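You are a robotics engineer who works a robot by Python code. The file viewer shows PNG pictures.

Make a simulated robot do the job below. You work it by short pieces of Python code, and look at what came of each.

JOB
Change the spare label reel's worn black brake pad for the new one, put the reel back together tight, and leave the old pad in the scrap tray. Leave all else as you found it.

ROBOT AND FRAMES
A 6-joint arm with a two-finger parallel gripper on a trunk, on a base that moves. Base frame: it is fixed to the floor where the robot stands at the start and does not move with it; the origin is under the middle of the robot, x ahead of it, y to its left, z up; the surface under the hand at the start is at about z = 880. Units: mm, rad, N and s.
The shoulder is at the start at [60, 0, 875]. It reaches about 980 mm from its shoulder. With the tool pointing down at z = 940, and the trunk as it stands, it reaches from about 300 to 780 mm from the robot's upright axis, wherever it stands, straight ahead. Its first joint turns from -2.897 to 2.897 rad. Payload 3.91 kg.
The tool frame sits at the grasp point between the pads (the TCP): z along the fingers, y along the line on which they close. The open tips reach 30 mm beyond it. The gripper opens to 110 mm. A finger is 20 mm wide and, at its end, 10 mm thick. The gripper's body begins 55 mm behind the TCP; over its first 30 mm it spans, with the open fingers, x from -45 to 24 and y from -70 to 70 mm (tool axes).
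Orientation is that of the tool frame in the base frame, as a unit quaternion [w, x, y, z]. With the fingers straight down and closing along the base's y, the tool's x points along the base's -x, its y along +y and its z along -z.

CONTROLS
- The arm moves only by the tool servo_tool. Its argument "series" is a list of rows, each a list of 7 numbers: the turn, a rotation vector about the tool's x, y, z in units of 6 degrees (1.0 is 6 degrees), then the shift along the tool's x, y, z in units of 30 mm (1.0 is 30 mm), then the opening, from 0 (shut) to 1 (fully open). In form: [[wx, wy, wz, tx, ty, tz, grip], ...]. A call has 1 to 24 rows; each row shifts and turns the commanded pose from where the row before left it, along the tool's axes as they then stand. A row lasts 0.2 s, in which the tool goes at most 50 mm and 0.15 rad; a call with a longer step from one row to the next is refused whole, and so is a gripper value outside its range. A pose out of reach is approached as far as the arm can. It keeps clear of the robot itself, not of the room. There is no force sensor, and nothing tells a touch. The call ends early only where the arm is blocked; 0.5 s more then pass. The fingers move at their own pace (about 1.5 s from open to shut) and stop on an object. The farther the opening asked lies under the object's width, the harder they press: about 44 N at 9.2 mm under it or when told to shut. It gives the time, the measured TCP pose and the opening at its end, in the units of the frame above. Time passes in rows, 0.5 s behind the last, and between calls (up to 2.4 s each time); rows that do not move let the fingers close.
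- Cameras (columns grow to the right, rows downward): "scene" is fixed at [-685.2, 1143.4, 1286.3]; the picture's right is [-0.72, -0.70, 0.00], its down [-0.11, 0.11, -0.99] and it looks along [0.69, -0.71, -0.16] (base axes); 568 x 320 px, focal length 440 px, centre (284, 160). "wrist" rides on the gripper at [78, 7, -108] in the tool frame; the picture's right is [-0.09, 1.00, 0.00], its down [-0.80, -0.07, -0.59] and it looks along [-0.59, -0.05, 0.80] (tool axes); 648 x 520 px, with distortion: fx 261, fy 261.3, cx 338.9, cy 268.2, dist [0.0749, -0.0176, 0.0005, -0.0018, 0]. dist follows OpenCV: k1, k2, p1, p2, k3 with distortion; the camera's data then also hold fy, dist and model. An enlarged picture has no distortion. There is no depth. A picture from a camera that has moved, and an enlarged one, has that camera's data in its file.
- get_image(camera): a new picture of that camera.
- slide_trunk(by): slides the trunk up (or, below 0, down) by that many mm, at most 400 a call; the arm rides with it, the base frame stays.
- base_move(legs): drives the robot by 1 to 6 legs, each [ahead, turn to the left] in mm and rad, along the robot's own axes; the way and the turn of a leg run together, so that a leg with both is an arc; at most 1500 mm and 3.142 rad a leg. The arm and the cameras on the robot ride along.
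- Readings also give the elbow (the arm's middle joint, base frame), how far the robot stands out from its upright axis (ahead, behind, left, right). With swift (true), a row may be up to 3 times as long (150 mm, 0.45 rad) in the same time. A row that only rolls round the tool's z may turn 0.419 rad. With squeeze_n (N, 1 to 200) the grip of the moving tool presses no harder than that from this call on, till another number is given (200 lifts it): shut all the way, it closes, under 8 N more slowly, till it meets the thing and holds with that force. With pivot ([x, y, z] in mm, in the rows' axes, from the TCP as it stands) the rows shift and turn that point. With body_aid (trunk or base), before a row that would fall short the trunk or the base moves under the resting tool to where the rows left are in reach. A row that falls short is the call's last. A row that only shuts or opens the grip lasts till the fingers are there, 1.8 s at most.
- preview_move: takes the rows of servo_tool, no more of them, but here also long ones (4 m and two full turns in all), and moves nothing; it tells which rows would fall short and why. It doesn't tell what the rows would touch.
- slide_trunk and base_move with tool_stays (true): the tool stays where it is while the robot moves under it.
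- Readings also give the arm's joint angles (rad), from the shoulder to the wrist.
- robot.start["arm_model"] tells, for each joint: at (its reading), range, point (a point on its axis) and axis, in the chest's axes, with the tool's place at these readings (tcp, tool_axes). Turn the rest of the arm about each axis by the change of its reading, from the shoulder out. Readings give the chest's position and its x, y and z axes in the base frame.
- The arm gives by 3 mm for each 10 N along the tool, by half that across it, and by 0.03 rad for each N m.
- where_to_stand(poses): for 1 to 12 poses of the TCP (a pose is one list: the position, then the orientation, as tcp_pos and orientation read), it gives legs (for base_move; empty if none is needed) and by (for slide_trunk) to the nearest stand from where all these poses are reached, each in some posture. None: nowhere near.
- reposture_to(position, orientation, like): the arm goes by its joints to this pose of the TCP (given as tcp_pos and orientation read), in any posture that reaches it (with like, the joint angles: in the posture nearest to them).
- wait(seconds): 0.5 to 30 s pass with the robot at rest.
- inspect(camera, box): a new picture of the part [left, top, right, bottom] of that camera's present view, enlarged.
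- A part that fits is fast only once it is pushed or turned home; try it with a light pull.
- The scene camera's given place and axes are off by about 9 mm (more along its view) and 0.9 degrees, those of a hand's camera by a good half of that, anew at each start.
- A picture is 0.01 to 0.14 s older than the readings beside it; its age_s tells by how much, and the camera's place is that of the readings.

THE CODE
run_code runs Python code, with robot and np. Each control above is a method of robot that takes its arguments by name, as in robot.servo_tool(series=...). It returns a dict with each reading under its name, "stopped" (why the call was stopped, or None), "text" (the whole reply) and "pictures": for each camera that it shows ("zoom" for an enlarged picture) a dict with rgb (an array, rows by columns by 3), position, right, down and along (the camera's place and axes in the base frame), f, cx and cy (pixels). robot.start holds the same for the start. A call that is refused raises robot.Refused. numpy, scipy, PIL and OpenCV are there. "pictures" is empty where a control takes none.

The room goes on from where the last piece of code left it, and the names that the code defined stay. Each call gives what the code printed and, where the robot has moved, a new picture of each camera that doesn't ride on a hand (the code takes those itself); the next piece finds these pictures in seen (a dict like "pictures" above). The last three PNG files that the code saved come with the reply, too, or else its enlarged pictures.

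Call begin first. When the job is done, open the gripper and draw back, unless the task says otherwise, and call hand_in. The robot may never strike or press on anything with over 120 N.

Request:
begin()

```text
The code runs in /workdir/runs/start0.
time_s: 0.0
tcp_pos: [499.4, 34.7, 1163.1]
orientation: [0.0, 0.0, 1.0, 0.0]
width: 110.1
joint angles: [-0.08, 0.113, 0.0, 1.285, 0.0, 1.745, 0.08]
elbow: [141.6, 7.5, 1268.1]
trunk travel left (down, up): [-300.0, 310.0]
robot x, y, heading: [0.3, -2.3, -0.0]
stands out: [544.0, 260.0, 263.0, 263.0]
chest position: [-0.3, 0.9, 875.4]
chest axes: [[1.0, 0.0, -0.0001], [0.0, 1.0, 0.0], [0.0001, 0.0, 1.0]]
at 0 s; pictures: scene
```

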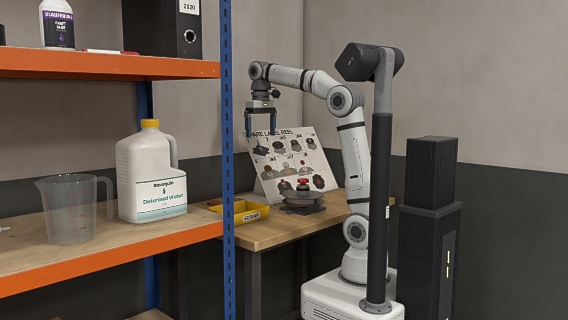

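```python
from PIL import Image
import json
print({k:v for k,v in robot.start.items() if k not in('pictures',)})
def save(p,name):
    Image.fromarray(np.asarray(p['rgb']).astype(np.uint8)).save(name)
r=robot.get_image(camera='wrist'); save(r['pictures']['wrist'],'w.png')
print({k:v for k,v in r['pictures']['wrist'].items() if k!='rgb'})
r=robot.inspect(camera='scene',box=[200,110,360,250]); save(r['pictures']['zoom'],'z.png')
print({k:v for k,v in r['pictures']['zoom'].items() if k!='rgb'})
```

```text
{'stopped': None, 'text': 'time_s: 0.0\ntcp_pos: [499.4, 34.7, 1163.1]\norientation: [0.0, 0.0, 1.0, 0.0]\nwidth: 110.1\njoint angles: [-0.08, 0.113, 0.0, 1.285, 0.0, 1.745, 0.08]\nelbow: [141.6, 7.5, 1268.1]\ntrunk travel left (down, up): [-300.0, 310.0]\nrobot x, y, heading: [0.3, -2.3, -0.0]\nstands out: [544.0, 260.0, 263.0, 263.0]\nchest position: [-0.3, 0.9, 875.4]\nchest axes: [[1.0, 0.0, -0.0001], [0.0, 1.0, 0.0], [0.0001, 0.0, 1.0]]', 'time_s': 0.0, 'tcp_pos': [499.4, 34.7, 1163.1], 'orientation': [0.0, 0.0, 1.0, 0.0], 'width': 110.1, 'joint angles': [-0.08, 0.113, 0.0, 1.285, 0.0, 1.745, 0.08], 'elbow': [141.6, 7.5, 1268.1], 'trunk travel left (down, up)': [-300.0, 310.0], 'robot x, y, heading': [0.3, -2.3, -0.0], 'stands out': [544.0, 260.0, 263.0, 263.0], 'chest position': [-0.3, 0.9, 875.4], 'chest axes': [[1.0, 0.0, -0.0001], [0.0, 1.0, 0.0], [0.0001, 0.0, 1.0]], 'arm_model': {'at': [-0.07959, 0.11327, 0.0, 1.28386, 0.0, 1.74446, 0.07959], 'range': [[-2.86234, 2.86234], [-1.46608, 2.05949], [0.0, 0.0], [0.03491, 2.56563], [-2.86234, 2.86234], [-2.00713, 2.00713], [-3.00197, 3.00197]], 'point': [[59.9, 0.0, -159.8], [59.9, 0.0, 0.2], [73.4, 1.1, 119.4], [142.4, 6.5, 393.3], [252.1, 15.3, 451.0], [499.1, 35.0, 494.5], [499.1, 35.0, 424.5]], 'axis': [[0.0001,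 0.0, -1.0], [-0.0796, 0.9968, 0.0], [0.0, 0.0, 0.0], [-0.0796, 0.9968, 0.0], [0.9818, 0.0784, 0.1729], [-0.0796, 0.9968, 0.0], [0.0001, 0.0, -1.0]], 'slides': [False, False, False, False, False, False, False], 'tcp': [499.1, 35.0, 289.5], 'tool_axes': [[-1.0, -0.0001, -0.0001], [-0.0001, 1.0, 0.0], [0.0001, 0.0, -1.0]]}}
{'position': array([ 421.6,   41.2, 1273.6]), 'right': array([ 8.840e-02,  9.961e-01, -4.000e-04]), 'down': array([ 0.8008, -0.0709,  0.5948]), 'along': array([ 0.5925, -0.053 , -0.8039]), 'f': 261.0, 'cx': 338.9, 'cy': 268.2, 'fy': 261.3, 'dist': array([ 0.0749, -0.0176,  0.0005, -0.0018,  0.    ]), 'model': 'radial', 'age_s': 0.054}
{'position': array([-685.2, 1143.4, 1286.3]), 'right': array([-0.7182, -0.6958,  0.    ]), 'down': array([-0.1105,  0.1141, -0.9873]), 'along': array([ 0.687 , -0.7091, -0.1588]), 'f': 1004.8, 'cx': 293.1, 'cy': 114.3, 'age_s': 0.034}
at 0 s; pictures: w.png, z.png
```

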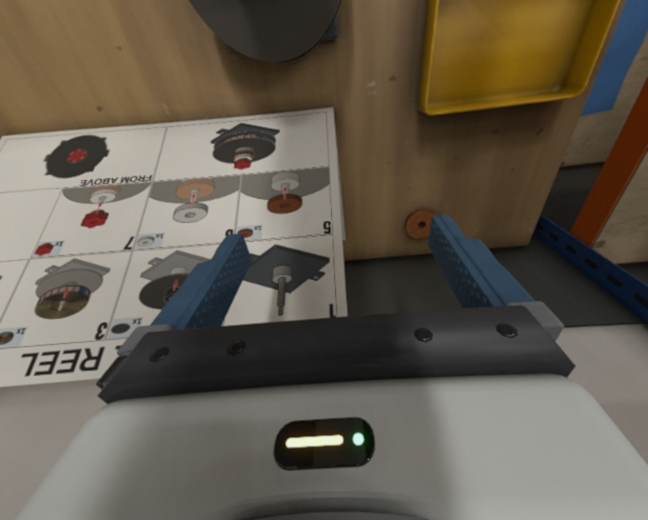

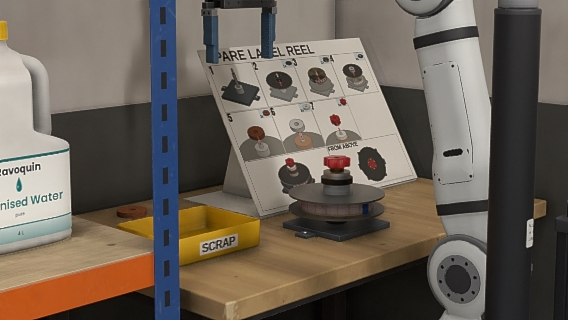

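```python
r=robot.inspect(camera='wrist',box=[0,100,350,390]); p=r['pictures']['zoom']; print(p['rgb'].shape)
Image.fromarray(p['rgb']).rotate(180).resize((1296,1040),Image.LANCZOS).save('a.png')
r=robot.inspect(camera='scene',box=[240,120,340,200]); p=r['pictures']['zoom']; print(p['rgb'].shape)
Image.fromarray(p['rgb']).resize((p['rgb'].shape[1]*2,p['rgb'].shape[0]*2),Image.LANCZOS).save('b.png')
r=robot.inspect(camera='scene',box=[270,172,340,222]); p=r['pictures']['zoom']
Image.fromarray(p['rgb']).resize((p['rgb'].shape[1]*2,p['rgb'].shape[0]*2),Image.LANCZOS).save('c.png')
```

```text
(520, 648, 3)
(320, 568, 3)
at 0 s; pictures: a.png, b.png, c.png
```

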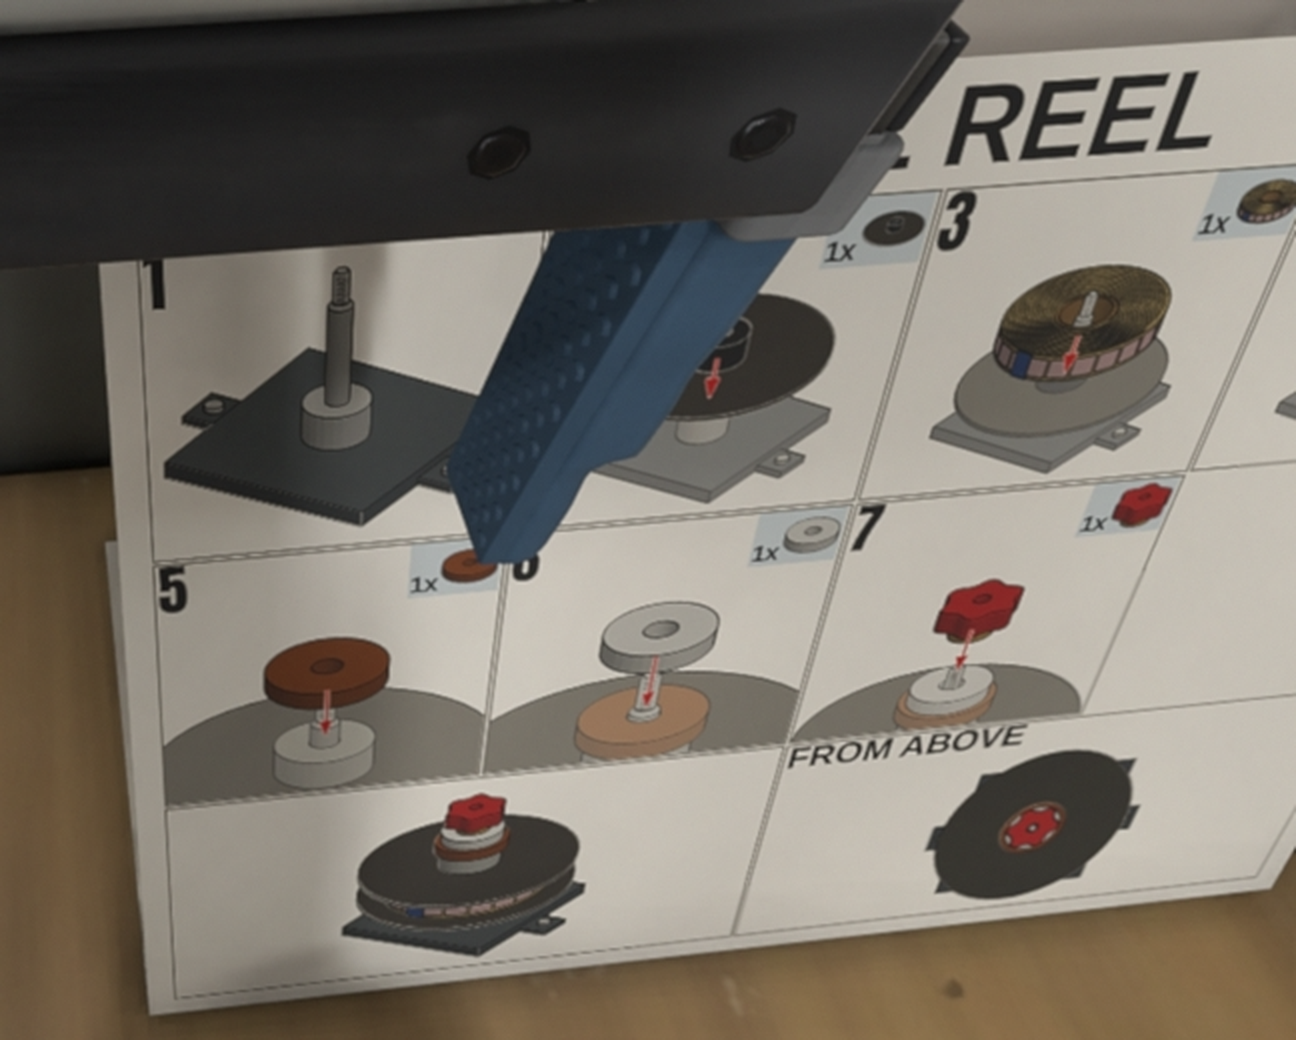

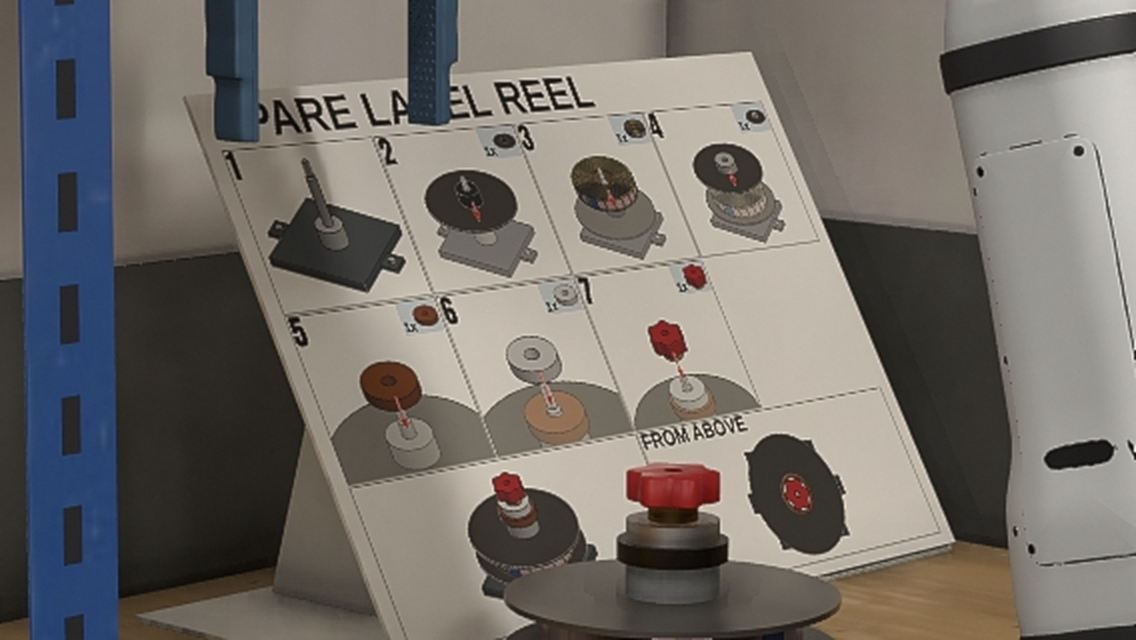

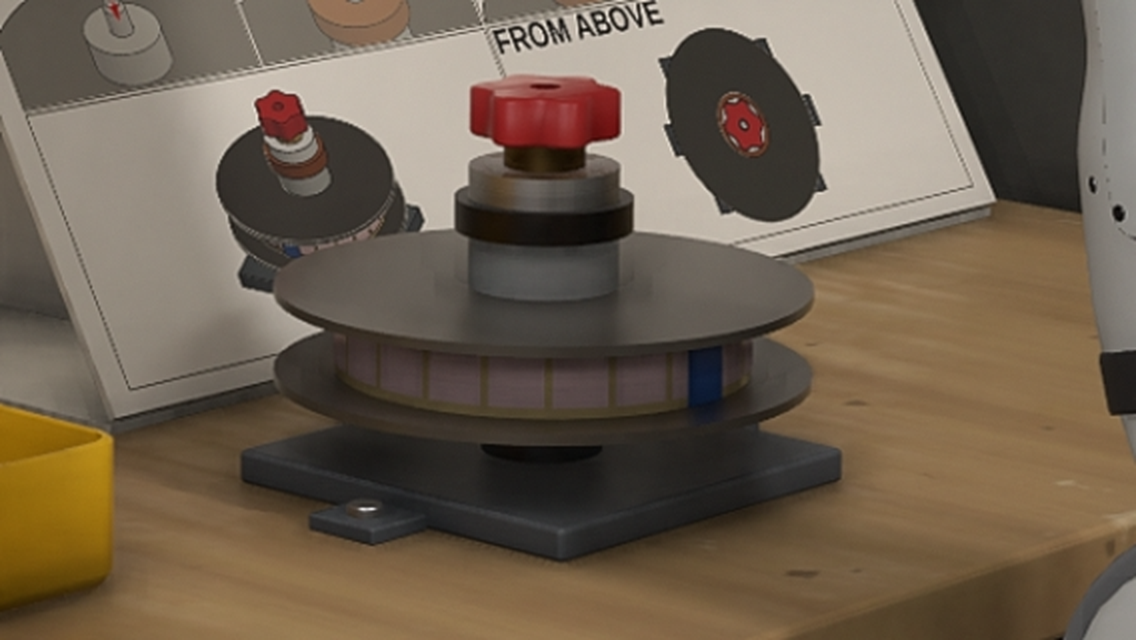

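```python
import cv2, pickle
from scipy.spatial.transform import Rotation as Rot
np.set_printoptions(precision=2,suppress=True,linewidth=160)
S={'last':robot.start,'grip':1.0}
def q2R(q): return Rot.from_quat([q[1],q[2],q[3],q[0]]).as_matrix()
def R2q(R):
    q=Rot.from_matrix(R).as_quat(); return [q[3],q[0],q[1],q[2]]
R0=np.diag([-1.,1,-1])
def Rz(deg): return Rot.from_euler('z',deg,degrees=True).as_matrix()
def Rd(yaw=0,tilt=0,roll=0):
    # yaw about base z (ccw from above); tilt about tool y
    return Rz(yaw)@R0@Rot.from_euler('y',tilt,degrees=True).as_matrix()@Rot.from_euler('x',roll,degrees=True).as_matrix()
def pose(r=None):
    r=r or S['last']; return np.array(r['tcp_pos'],float),q2R(r['orientation'])
def yawof(R):
    M=R@R0.T; return np.degrees(np.arctan2(M[1,0]-M[0,1],M[0,0]+M[1,1]))
def show(r=None,tag=''):
    r=r or S['last']; p,R=pose(r)
    print(tag,'t',r['time_s'],'p',p,'yaw %.2f'%yawof(R),'z',np.round(R[:,2],4).tolist(),'w',r['width'],'q',r['joint angles'],'STOP:'+str(r['stopped']) if r['stopped'] else '')
def servo(rows,**kw):
    r=robot.servo_tool(series=[[float(x) for x in row] for row in rows],**kw); S['last']=r; S['grip']=rows[-1][6]; return r
def mkrows(p0,Ra,p1,Rb,grip,step=25,astep=0.12):
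    rv=Rot.from_matrix(Ra.T@Rb).as_rotvec(); d=np.array(p1,float)-p0
    n=int(max(1,np.ceil(np.linalg.norm(d)/step),np.ceil(np.linalg.norm(rv)/astep)))
    rows=[];Rc=Ra.copy()
    for i in range(n):
        rows.append(list(rv/n/np.radians(6))+list(Rc.T@d/n/30)+[grip])
        Rc=Rc@Rot.from_rotvec(rv/n).as_matrix()
    return rows
def move(p1,Rb=None,grip=None,step=25,astep=0.12,v=True,**kw):
    p0,Ra=pose(); Rb=Ra if Rb is None else Rb; grip=S['grip'] if grip is None else grip
    rows=mkrows(p0,Ra,p1,Rb,grip,step,astep)
    for i in range(0,len(rows),24):
        r=servo(rows[i:i+24],**kw)
        if r['stopped']: break
    if v: show(r)
    return r
SH={}
def snap(name,saveit=True):
    r=robot.get_image(camera='wrist'); p=r['pictures']['wrist']
    tp,R=pose(r if 'tcp_pos' in r else S['last'])
    SH[name]=dict(p,tp=tp,R=R)
    if saveit: Image.fromarray(p['rgb']).save(name+'.png')
    return SH[name]
def zoom(name,box,cam='wrist',scale=1.5,rot=0,saveit=True):
    r=robot.inspect(camera=cam,box=[int(b) for b in box]); p=r['pictures']['zoom']
    tp,R=pose(r if 'tcp_pos' in r else S['last'])
    SH[name]=dict(p,tp=tp,R=R,zoom=True)
    im=Image.fromarray(p['rgb']); im=im.resize((int(im.width*scale),int(im.height*scale)),Image.LANCZOS)
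    if saveit: im.rotate(rot).save(name+'.png')
    return SH[name]
r=robot.get_image(camera='wrist'); print(r.keys()); print(r['text'])
snap('v0',False)
r=move([400,10,1163],Rd(0)); print(r['text']); print(r['pictures'].keys())
snap('v1');
```

```text
dict_keys(['stopped', 'text', 'taken', 'pictures'])
taken
 t 1.6 p [ 399.9   10.4 1165. ] yaw 0.00 z [0.0, 0.0, -1.0] w 110.1 q [-0.03, -0.147, 0.0, 1.562, 0.0, 1.724, 0.03] 
time_s: 1.6
tcp_pos: [399.9, 10.4, 1165.0]
orientation: [0.0, 0.0, 1.0, 0.0]
width: 110.1
joint angles: [-0.03, -0.147, 0.0, 1.562, 0.0, 1.724, 0.03]
elbow: [39.0, -0.8, 1278.1]
joints allow a turn about the tool's z of: [2.967, -2.967]
trunk travel left (down, up): [-300.0, 310.0]
robot x, y, heading: [0.3, -2.3, -0.0]
stands out: [444.0, 260.0, 263.0, 263.0]
chest position: [-0.2, 1.0, 875.4]
chest axes: [[1.0, 0.0, -0.0002], [0.0, 1.0, -0.0001], [0.0002, 0.0001, 1.0]]
dict_keys([])
at 2 s; pictures: scene, v1.png
```

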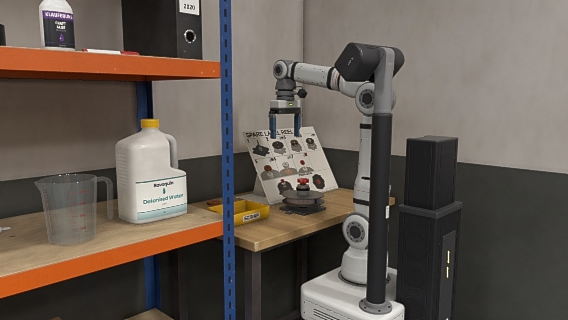

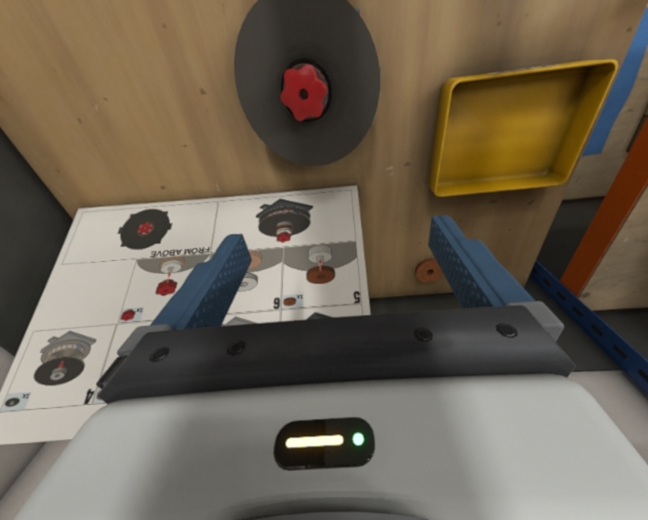

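```python
def ray(s,uv):
    uv=np.array(uv,float).reshape(-1,2)
    if s.get('zoom') or 'dist' not in s:
        xy=(uv-[s['cx'],s['cy']])/[s['f'],s.get('fy',s['f'])]
    else:
        K=np.array([[s['f'],0,s['cx']],[0,s['fy'],s['cy']],[0,0,1]])
        xy=cv2.undistortPoints(uv.reshape(-1,1,2),K,np.array(s['dist'])).reshape(-1,2)
    d=xy[:,:1]*s['right']+xy[:,1:]*s['down']+s['along']
    return np.array(s['position']),d/np.linalg.norm(d,axis=1,keepdims=True)
def onz(s,uv,z):
    o,d=ray(s,uv); return o+d*((z-o[2])/d[:,2:])
def tri(*obs):
    A=np.zeros((3,3));b=np.zeros(3);L=[]
    for s,uv in obs:
        o,d=ray(s,uv);d=d[0];M=np.eye(3)-np.outer(d,d);A+=M;b+=M@o;L.append((M,o))
    x=np.linalg.solve(A,b); return x,[round(float(np.linalg.norm(M@(x-o))),2) for M,o in L]
for n in('v0','v1'):
    s=SH[n]; print(n,s['position'],s['tp'],s['R'].T@(s['position']-s['tp']),np.round(s['R'].T@np.array([s['right'],s['down'],s['along']]).T,4).T.tolist())
v0,v1=SH['v0'],SH['v1']
print('pad',tri((v0,(422,224)),(v1,(428,271))))
print('card corner',tri((v0,(333,108)),(v1,(357,185))))
print('tray corner',tri((v0,(424,112)),(v1,(434,194))))
sc=seen['scene']
print('knob',tri((sc,(303.5,179)),(v1,(304,94))))
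print('card tl',onz(v1,(78,208),882))
print('tray',onz(v1,[(445,79),(617,61),(565,184),(434,194)],915))
```

```text
v0 [ 421.6   41.2 1273.6] [ 499.4   34.7 1163.1] [  77.8    6.5 -110.5] [[-0.0884, 0.9961, 0.0004], [-0.8008, -0.0709, -0.5948], [-0.5925, -0.053, 0.8039]]
v1 [ 321.8   17.5 1273.3] [ 399.9   10.4 1165. ] [  78.1    7.1 -108.3] [[-0.0882, 0.9961, 0.0001], [-0.8002, -0.0708, -0.5955], [-0.5932, -0.0526, 0.8034]]
pad (array([633.42, 159.17, 879.9 ]), [1.25, 1.25])
card corner (array([458.8 ,  31.58, 881.84]), [1.19, 1.19])
tray corner (array([469.61, 136.89, 915.53]), [0.72, 0.72])
knob (array([339.03, -16.24, 968.74]), [1.38, 1.38])
card tl [[ 462.42 -392.04  882.  ]]
tray [[342.3  131.49 915.  ]
 [346.94 303.74 915.  ]
 [473.96 306.57 915.  ]
 [469.72 137.8  915.  ]]
at 2 s; pictures: none, as the robot has not moved
```

```python
views=[('c1',[400,-16,1110],Rd(0)),('c2',[390,20,1110],Rd(45)),('c3',[380,50,1110],Rd(90)),('c4',[380,20,1120],Rd(135)),
('c5',[400,-60,1130],Rd(0,-15)),('c6',[380,-50,1110],Rd(-45)),('c7',[370,-80,1110],Rd(-90)),('c8',[370,-40,1120],Rd(-135))]
print(Rd(0,-15)[:,2])
for n,p,R in views[:4]:
    r=move(p,R,step=35,astep=0.14)
    if r['stopped']: break
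    snap(n,False)
def sheet(names,fn,cols=2,sc=1):
    ims=[SH[n]['rgb'] for n in names]
    while len(ims)%cols: ims.append(np.zeros_like(ims[0]))
    im=np.vstack([np.hstack(ims[i:i+cols]) for i in range(0,len(ims),cols)])
    im=Image.fromarray(im); im.resize((int(im.width*sc),int(im.height*sc)),Image.LANCZOS).save(fn)
sheet(['c1','c2','c3','c4'],'s.png')
```

```text
[ 0.26  0.   -0.97]
 t 2.6 p [ 399.6  -14.1 1109.2] yaw 0.00 z [0.0, 0.0, -1.0] w 110.1 q [0.044, -0.169, 0.0, 1.74, 0.0, 1.573, -0.044] 
 t 4.2 p [ 390.6   18.2 1109.2] yaw 45.03 z [-0.0003, -0.0045, -1.0] w 110.1 q [-0.059, -0.192, 0.0, 1.758, -0.003, 1.576, -0.726] 
 t 5.9 p [ 380.9   50.3 1111.9] yaw 90.16 z [-0.0014, 0.0014, -1.0] w 110.1 q [-0.154, -0.208, 0.0, 1.766, 0.002, 1.583, -1.419] 
 t 7.6 p [ 378.6   18.2 1118.7] yaw 134.82 z [-0.0029, 0.0034, -1.0] w 110.1 q [-0.058, -0.218, 0.0, 1.754, 0.003, 1.606, -2.295]
at 8 s; pictures: scene, s.png
```

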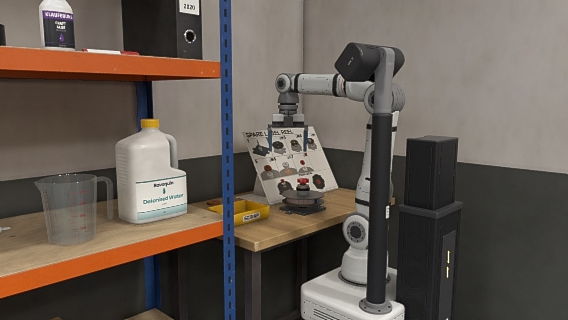

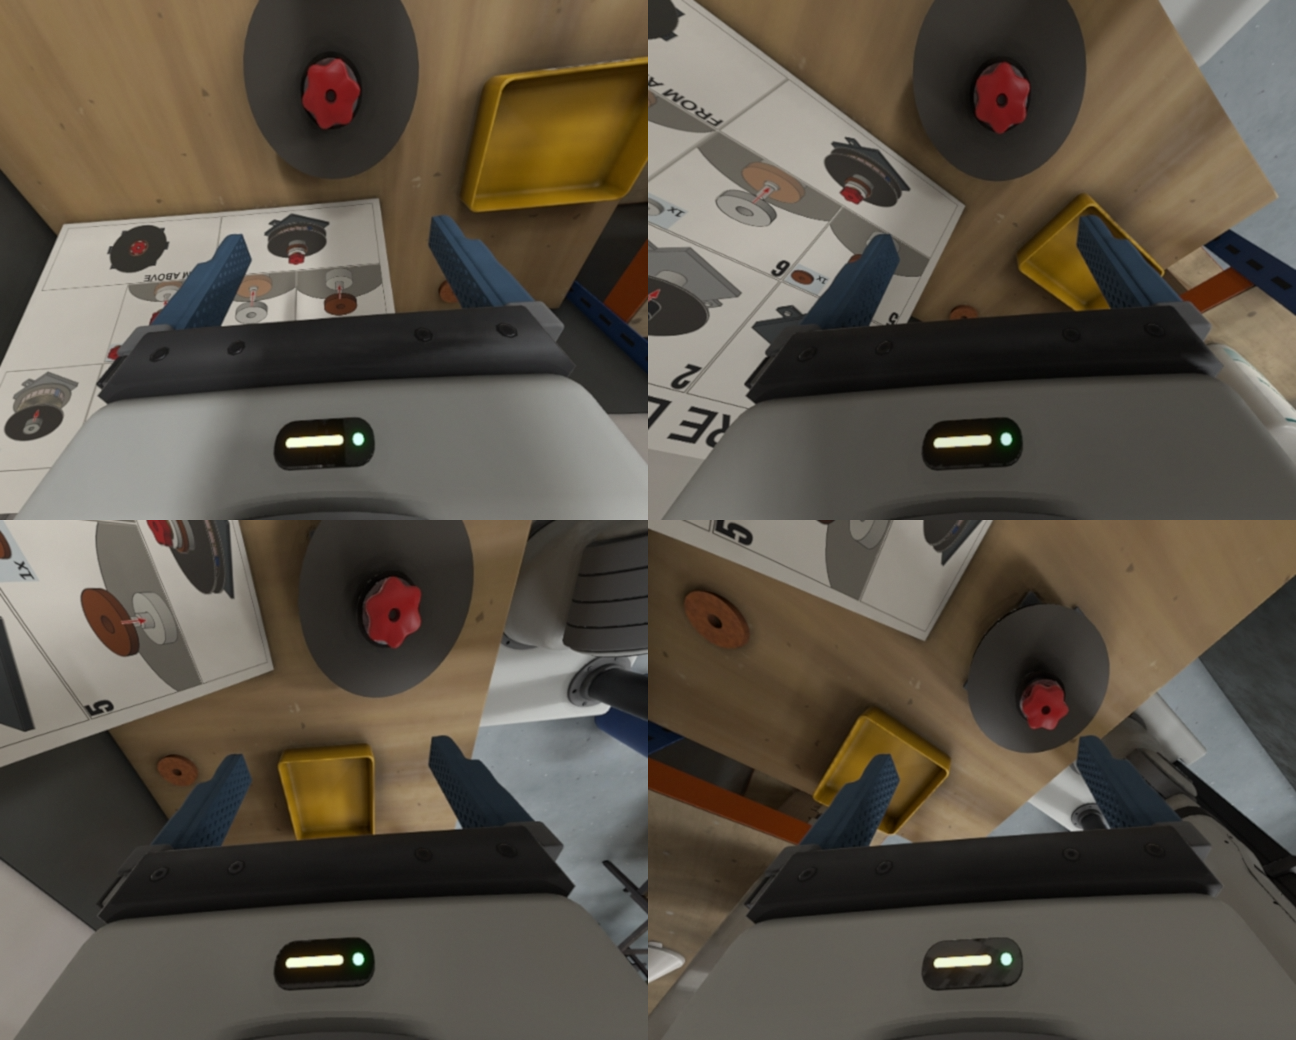

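```python
move([400,-10,1130],Rd(10),step=35,astep=0.14)
views2=views[4:]+[('c9',[330,-16,1130],Rd(-30,15)),('c10',[400,-16,1120],Rd(0,-25)),('c11',[345,-16,1090],Rd(0,0)),('c12',[400,40,1130],Rd(0,0,15))]
for n,p,R in views2:
    r=move(p,R,step=35,astep=0.14)
    if r['stopped']: break
    snap(n,False)
sheet(['c5','c6','c7','c8'],'s.png');sheet(['c9','c10','c11','c12'],'s2.png')
```

```text
t 11.1 p [ 400.2   -8.8 1130.3] yaw 9.87 z [0.0043, -0.0036, -1.0] w 110.1 q [0.024, -0.164, 0.0, 1.674, -0.002, 1.625, -0.197] 
 t 12.2 p [ 401.4  -60.1 1129.1] yaw 0.23 z [0.2598, 0.0025, -0.9657] w 110.1 q [0.206, -0.279, 0.0, 1.796, 0.056, 1.367, -0.215] 
 t 13.9 p [ 379.2  -49.3 1109.9] yaw -45.28 z [0.0018, -0.0008, -1.0] w 110.1 q [0.152, -0.213, 0.0, 1.773, 0.0, 1.58, 0.637] 
 t 15.5 p [ 370.   -80.1 1111.1] yaw -89.84 z [0.0028, 0.0028, -1.0] w 110.1 q [0.257, -0.218, 0.0, 1.777, 0.005, 1.583, 1.311] 
 t 17.1 p [ 369.1  -39.7 1120.1] yaw -135.08 z [-0.0066, -0.0049, -1.0] w 110.1 q [0.124, -0.234, 0.0, 1.765, -0.007, 1.614, 2.234] 
 t 20.4 p [ 329.6  -17.4 1128.1] yaw -29.92 z [-0.2229, 0.1334, -0.9657] w 110.1 q [0.14, -0.22, 0.0, 1.751, 0.106, 1.852, 0.4] 
 t 22.4 p [ 401.6  -16.2 1121.6] yaw -0.12 z [0.4255, -0.0024, -0.905] w 110.1 q [0.058, -0.386, 0.0, 1.929, 0.023, 1.159, -0.061] 
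 t 23.7 p [ 343.8  -16.6 1090.1] yaw 0.34 z [-0.004, -0.0, -1.0] w 110.1 q [0.056, -0.311, 0.0, 1.908, 0.0, 1.548, -0.061] 
 t 24.8 p [ 400.9   40.8 1128.9] yaw -0.23 z [-0.0025, -0.2598, -0.9657] w 110.1 q [-0.269, -0.129, 0.0, 1.669, -0.253, 1.674, 0.258]
at 25 s; pictures: scene, s.png, s2.png
```

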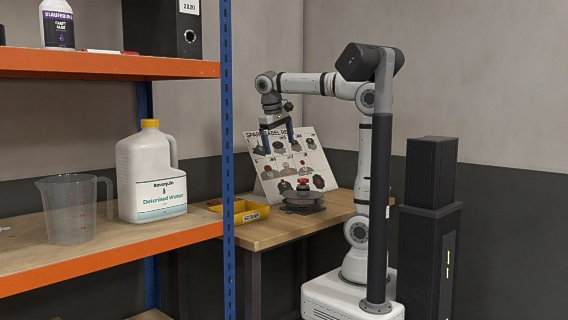

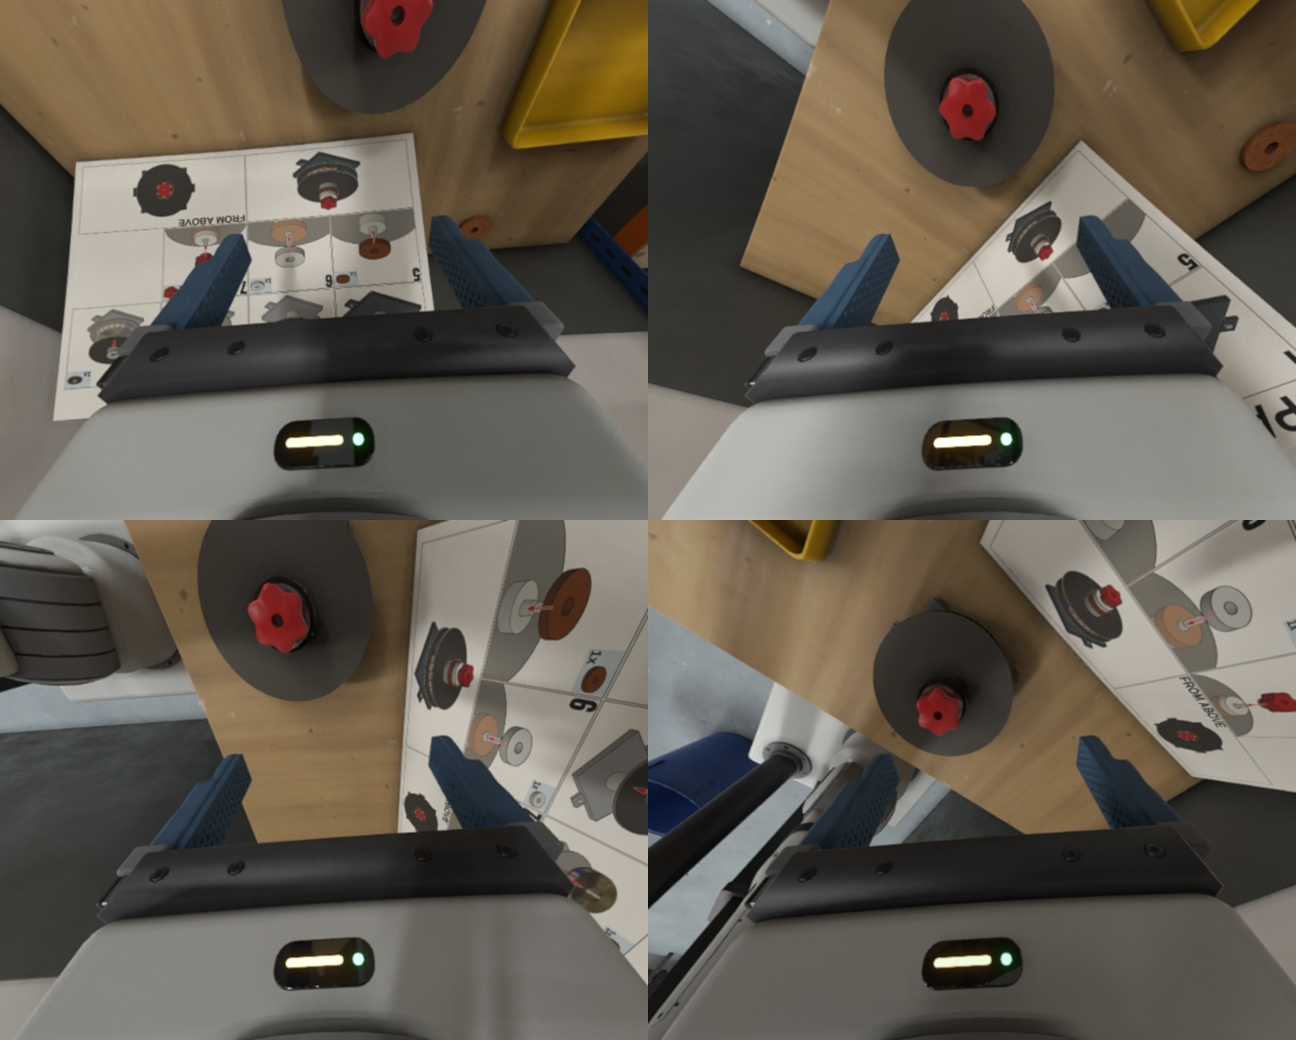

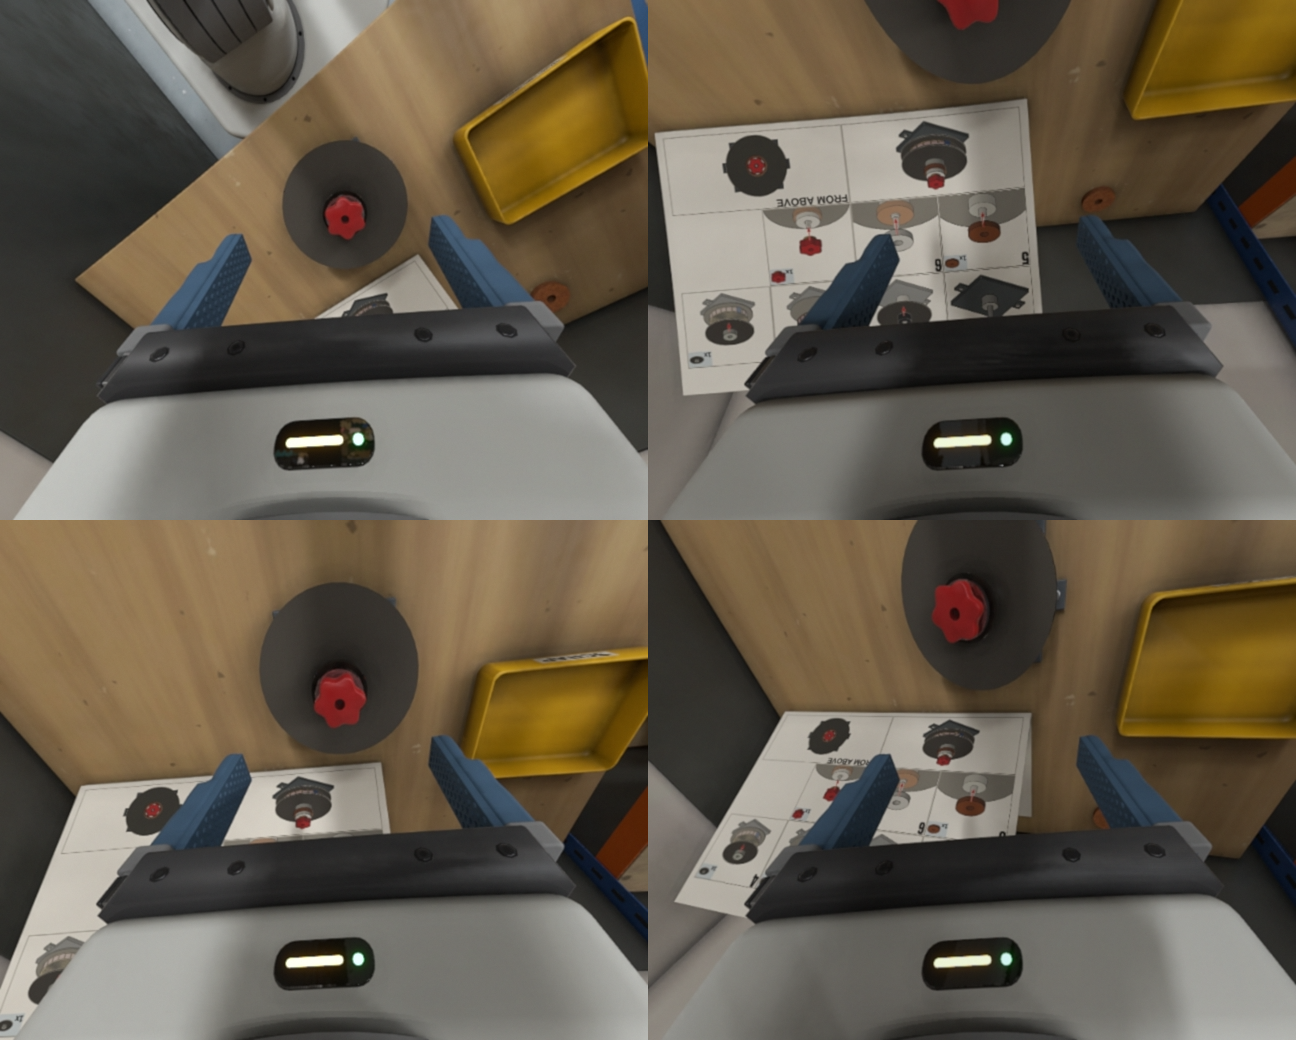

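```python
names=['v0','v1']+['c%d'%i for i in range(1,13)]
for n in names:
    s=SH[n]; M=s['R'].T@np.array([s['right'],s['down'],s['along']]).T
    print(n,s['R'].T@(s['position']-s['tp']),np.round(M.T.ravel(),4).tolist())
A=tri((SH['c10'],(379,100)),(SH['c5'],(413,133)),(SH['c2'],(317,206)),(SH['c3'],(272,149)),(SH['c6'],(433,141)),(SH['c4'],(277,119)))
B=tri((SH['c10'],(8,132)),(SH['c5'],(76,162)),(SH['c11'],(80,265)),(SH['c12'],(136,192)),(SH['c8'],(548,257)))
C=tri((SH['c10'],(35,394)),(SH['c5'],(53,420)),(SH['c12'],(27,382)))
print(A,B,C)
print(tri((SH['c1'],(331,96)),(SH['c2'],(353,99)),(SH['c3'],(394,94)),(SH['c4'],(398,190)),(SH['c6'],(319,110)),(SH['c7'],(277,100)),(SH['c8'],(290,195)),(SH['c9'],(345,219)),(SH['c11'],(340,184))))
```

```text
v0 [  77.8    6.5 -110.5] [-0.0884, 0.9961, 0.0004, -0.8008, -0.0709, -0.5948, -0.5925, -0.053, 0.8039]
v1 [  78.1    7.1 -108.3] [-0.0882, 0.9961, 0.0001, -0.8002, -0.0708, -0.5955, -0.5932, -0.0526, 0.8034]
c1 [  78.3    5.4 -108.5] [-0.0883, 0.9961, 0.0013, -0.8012, -0.0703, -0.5942, -0.5919, -0.0535, 0.8043]
c2 [  78.57    8.06 -109.16] [-0.088, 0.9961, 0.0001, -0.8009, -0.0707, -0.5946, -0.5923, -0.0523, 0.804]
c3 [  78.53    7.28 -109.2 ] [-0.0895, 0.9959, 0.0014, -0.8002, -0.0711, -0.5955, -0.5929, -0.0544, 0.8035]
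c4 [  76.4     6.16 -108.64] [-0.0885, 0.996, 0.0027, -0.8027, -0.0699, -0.5923, -0.5897, -0.0546, 0.8058]
c5 [  77.85    6.56 -109.69] [-0.0871, 0.9962, 0.0007, -0.8003, -0.0696, -0.5955, -0.5931, -0.0525, 0.8033]
c6 [  78.25    5.71 -108.24] [-0.0871, 0.9963, 0.0004, -0.802, -0.0698, -0.5932, -0.5909, -0.0519, 0.8051]
c7 [  77.09    7.03 -108.56] [-0.0873, 0.9962, 0.0022, -0.802, -0.0691, -0.5933, -0.5909, -0.0535, 0.805]
c8 [  77.54    6.34 -108.74] [-0.0876, 0.9961, -0.0026, -0.8018, -0.0721, -0.5933, -0.5911, -0.0499, 0.805]
c9 [  76.82    6.17 -108.75] [-0.0886, 0.996, -0.0015, -0.8007, -0.0722, -0.5948, -0.5925, -0.0515, 0.8039]
c10 [  78.49    7.32 -109.74] [-0.0872, 0.9961, 0.0014, -0.8018, -0.0694, -0.5937, -0.5912, -0.053, 0.8047]
c11 [  77.2     6.66 -109.69] [-0.088, 0.9962, 0.0003, -0.8017, -0.0706, -0.5936, -0.5913, -0.0524, 0.8047]
c12 [  77.2     7.47 -108.76] [-0.0904, 0.9959, -0.0016, -0.7996, -0.0735, -0.5959, -0.5936, -0.0526, 0.803]
(array([452.58,  32.47, 896.76]), [1.9, 3.56, 1.49, 5.08, 5.07, 3.45]) (array([ 456.35, -379.33,  894.92]), [0.87, 1.43, 1.01, 3.32, 2.12]) (array([ 619.78, -397.53, 1146.11]), [1.64, 0.77, 0.88])
(array([ 334.26,  -13.97, 1001.01]), [1.7, 1.14, 4.21, 4.42, 2.99, 2.33, 1.46, 2.26, 1.5])
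at 25 s; pictures: none, as the robot has not moved
```

```python
for i in range(4):
    r=robot.wait(seconds=0.5); S['last']=r; show(r); s=snap('t%d'%i,False); print('   ',s['position'],s['R'].T@(s['position']-s['tp']),np.round(s['along'],4).tolist(),r['orientation'])
print(SH['c12']['position'],np.round(SH['c12']['along'],4).tolist())
for i in range(3):
    r=servo([[0,0,0,0,0,0,1]]); show(r); s=snap('u%d'%i,False); print('   ',s['position'],s['R'].T@(s['position']-s['tp']),np.round(s['along'],4).tolist())
g=lambda n: cv2.cvtColor(SH[n]['rgb'],cv2.COLOR_RGB2GRAY).astype(np.float32)[20:220,130:500]
for n in ['t0','t1','t2','t3','u0','u1','u2']: print(n,cv2.phaseCorrelate(g('c12'),g(n)))
```

```text
t 25.3 p [ 401.1   40.7 1128.8] yaw -0.23 z [-0.0025, -0.2558, -0.9667] w 110.1 q [-0.267, -0.131, 0.0, 1.669, -0.25, 1.672, 0.257] 
    [ 324.1   76.3 1233. ] [  77.3     7.48 -109.65] [0.592, -0.2589, -0.7632] [-0.001, 0.002, 0.992, -0.129]
 t 25.8 p [ 401.    40.7 1128.8] yaw -0.23 z [-0.0025, -0.2558, -0.9667] w 110.1 q [-0.267, -0.131, 0.0, 1.669, -0.25, 1.672, 0.255] 
    [ 324.    76.2 1233. ] [  77.3     7.38 -109.62] [0.5921, -0.2587, -0.7633] [-0.001, 0.002, 0.992, -0.129]
 t 26.3 p [ 401.    40.7 1128.8] yaw -0.23 z [-0.0025, -0.2558, -0.9667] w 110.1 q [-0.267, -0.131, 0.0, 1.669, -0.25, 1.672, 0.255] 
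    [ 324.    76.2 1233. ] [  77.3     7.38 -109.62] [0.592, -0.2587, -0.7633] [-0.001, 0.002, 0.992, -0.129]
 t 26.9 p [ 401.    40.7 1128.8] yaw -0.23 z [-0.0025, -0.2558, -0.9667] w 110.1 q [-0.267, -0.131, 0.0, 1.669, -0.25, 1.672, 0.255] 
    [ 324.    76.2 1233. ] [  77.3     7.38 -109.62] [0.592, -0.2587, -0.7633] [-0.001, 0.002, 0.992, -0.129]
[ 324.    76.6 1232.1] [0.5914, -0.2619, -0.7626]
 t 27.1 p [ 401.    40.7 1128.8] yaw -0.23 z [-0.0025, -0.2558, -0.9667] w 110.1 q [-0.267, -0.131, 0.0, 1.669, -0.25, 1.672, 0.255] 
    [ 324.    76.2 1233. ] [  77.3     7.38 -109.62] [0.592, -0.2587, -0.7633]
 t 27.4 p [ 401.    40.7 1128.8] yaw -0.23 z [-0.0025, -0.2558, -0.9667] w 110.1 q [-0.267, -0.131, 0.0, 1.669, -0.25, 1.672, 0.255] 
    [ 324.    76.2 1233. ] [  77.3     7.38 -109.62] [0.592, -0.2587, -0.7633]
 t 27.7 p [ 401.    40.7 1128.8] yaw -0.23 z [-0.0025, -0.2558, -0.9667] w 110.1 q [-0.267, -0.131, 0.0, 1.669, -0.25, 1.672, 0.255] 
    [ 324.    76.2 1233. ] [  77.3     7.38 -109.62] [0.592, -0.2587, -0.7633]
t0 ((-0.22719706093599257, -0.11888651656636284), 0.9692522849527995)
t1 ((-0.25320217721571225, -0.07196291005658395), 0.9680178041585287)
t2 ((-0.2673031830010473, -0.06584906577563743), 0.9644579345703125)
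t3 ((-0.2613782782426881, -0.035994229186783855), 0.9680795812988281)
u0 ((-0.28150968490203354, -0.05056019798411171), 0.9696176200358073)
u1 ((-0.2714875947935411, -0.0485878535950377), 0.9669016560872395)
u2 ((-0.2580885638926702, -0.055736950626652515), 0.9666573742675781)
at 28 s; pictures: scene
```

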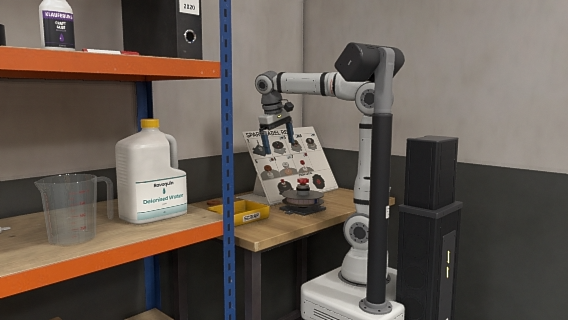

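```python
from scipy.optimize import least_squares
from scipy.sparse import lil_matrix
SH['c12']=SH['t3']
K=np.array([[261,0,338.9],[0,261.3,268.2],[0,0,1]]);D=np.array([0.0749,-0.0176,0.0005,-0.0018,0])
def camR(s):
    M=np.array([s['right'],s['down'],s['along']]).T; U,_,Vt=np.linalg.svd(M); return U@Vt
def dproj(Xc):
    x=Xc[:,0]/Xc[:,2];y=Xc[:,1]/Xc[:,2];r2=x*x+y*y;k=1+D[0]*r2+D[1]*r2*r2
    xd=x*k+2*D[2]*x*y+D[3]*(r2+2*x*x);yd=y*k+D[2]*(r2+2*y*y)+2*D[3]*x*y
    return np.c_[261*xd+338.9,261.3*yd+268.2]
CAL={'t':np.zeros(3),'r':np.zeros(3)}
def campose(s):
    Rc=camR(s); return np.array(s['position'])+Rc@CAL['t'], Rc@Rot.from_rotvec(CAL['r']).as_matrix()
def proj(s,X,cp=None):
    o,Rc=cp or campose(s); Xc=(np.array(X,float).reshape(-1,3)-o)@Rc
    if s.get('zoom'): return np.c_[s['f']*Xc[:,0]/Xc[:,2]+s['cx'],s['f']*Xc[:,1]/Xc[:,2]+s['cy']]
    uv=dproj(Xc); bad=(Xc[:,2]<=0)|(np.hypot(Xc[:,0],Xc[:,1])>1.75*Xc[:,2]); uv[bad]=-100; return uv
# mask of gripper
mask=np.ones((520,648),np.uint8)*255
cv2.fillPoly(mask,[np.array([(0,520),(95,400),(90,380),(115,325),(150,320),(190,262),(225,228),(250,228),(256,260),(232,318),(458,302),(423,245),(427,208),(452,208),(495,243),(535,297),(555,300),(582,370),(648,460),(648,520)])],0)
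Pa,Pb,Pc=A[0],B[0],C[0]
e1=(Pb-Pa)/np.linalg.norm(Pb-Pa); e2=Pc-Pb; e2-=e1*(e1@e2); e2/=np.linalg.norm(e2)
planes={'card':(Pa-5*e1-5*e2,e1,e2,430,310),'table':(np.array([230,-420,880.]),np.array([0,1.,0]),np.array([1.,0,0]),750,450)}
def warp(s,pl,res=1.0,cp=None):
    o,a,b,W,H=pl; u,v=np.meshgrid(np.arange(0,W,res),np.arange(0,H,res)); X=o+u.reshape(-1,1)*a+v.reshape(-1,1)*b
    uv=proj(s,X,cp).astype(np.float32).reshape(u.shape+(2,))
    im=cv2.remap(s['rgb'],uv[...,0],uv[...,1],cv2.INTER_CUBIC)
    m=cv2.remap(mask,uv[...,0],uv[...,1],cv2.INTER_NEAREST) if not s.get('zoom') else None
    return im,m
ims=[warp(SH[n],planes['table']) for n in names]
Image.fromarray(np.vstack([np.hstack([(i*(m[...,None]>0)).astype(np.uint8) for i,m in ims[k:k+2]]) for k in (2,4,6)])).save('s.png')
ims=[warp(SH[n],planes['card']) for n in names]
Image.fromarray(np.vstack([np.hstack([(i*(m[...,None]>0)).astype(np.uint8) for i,m in ims[k:k+3]]) for k in (0,3,6,9)])).save('s2.png')
```

```text
at 28 s; pictures: s.png, s2.png
```

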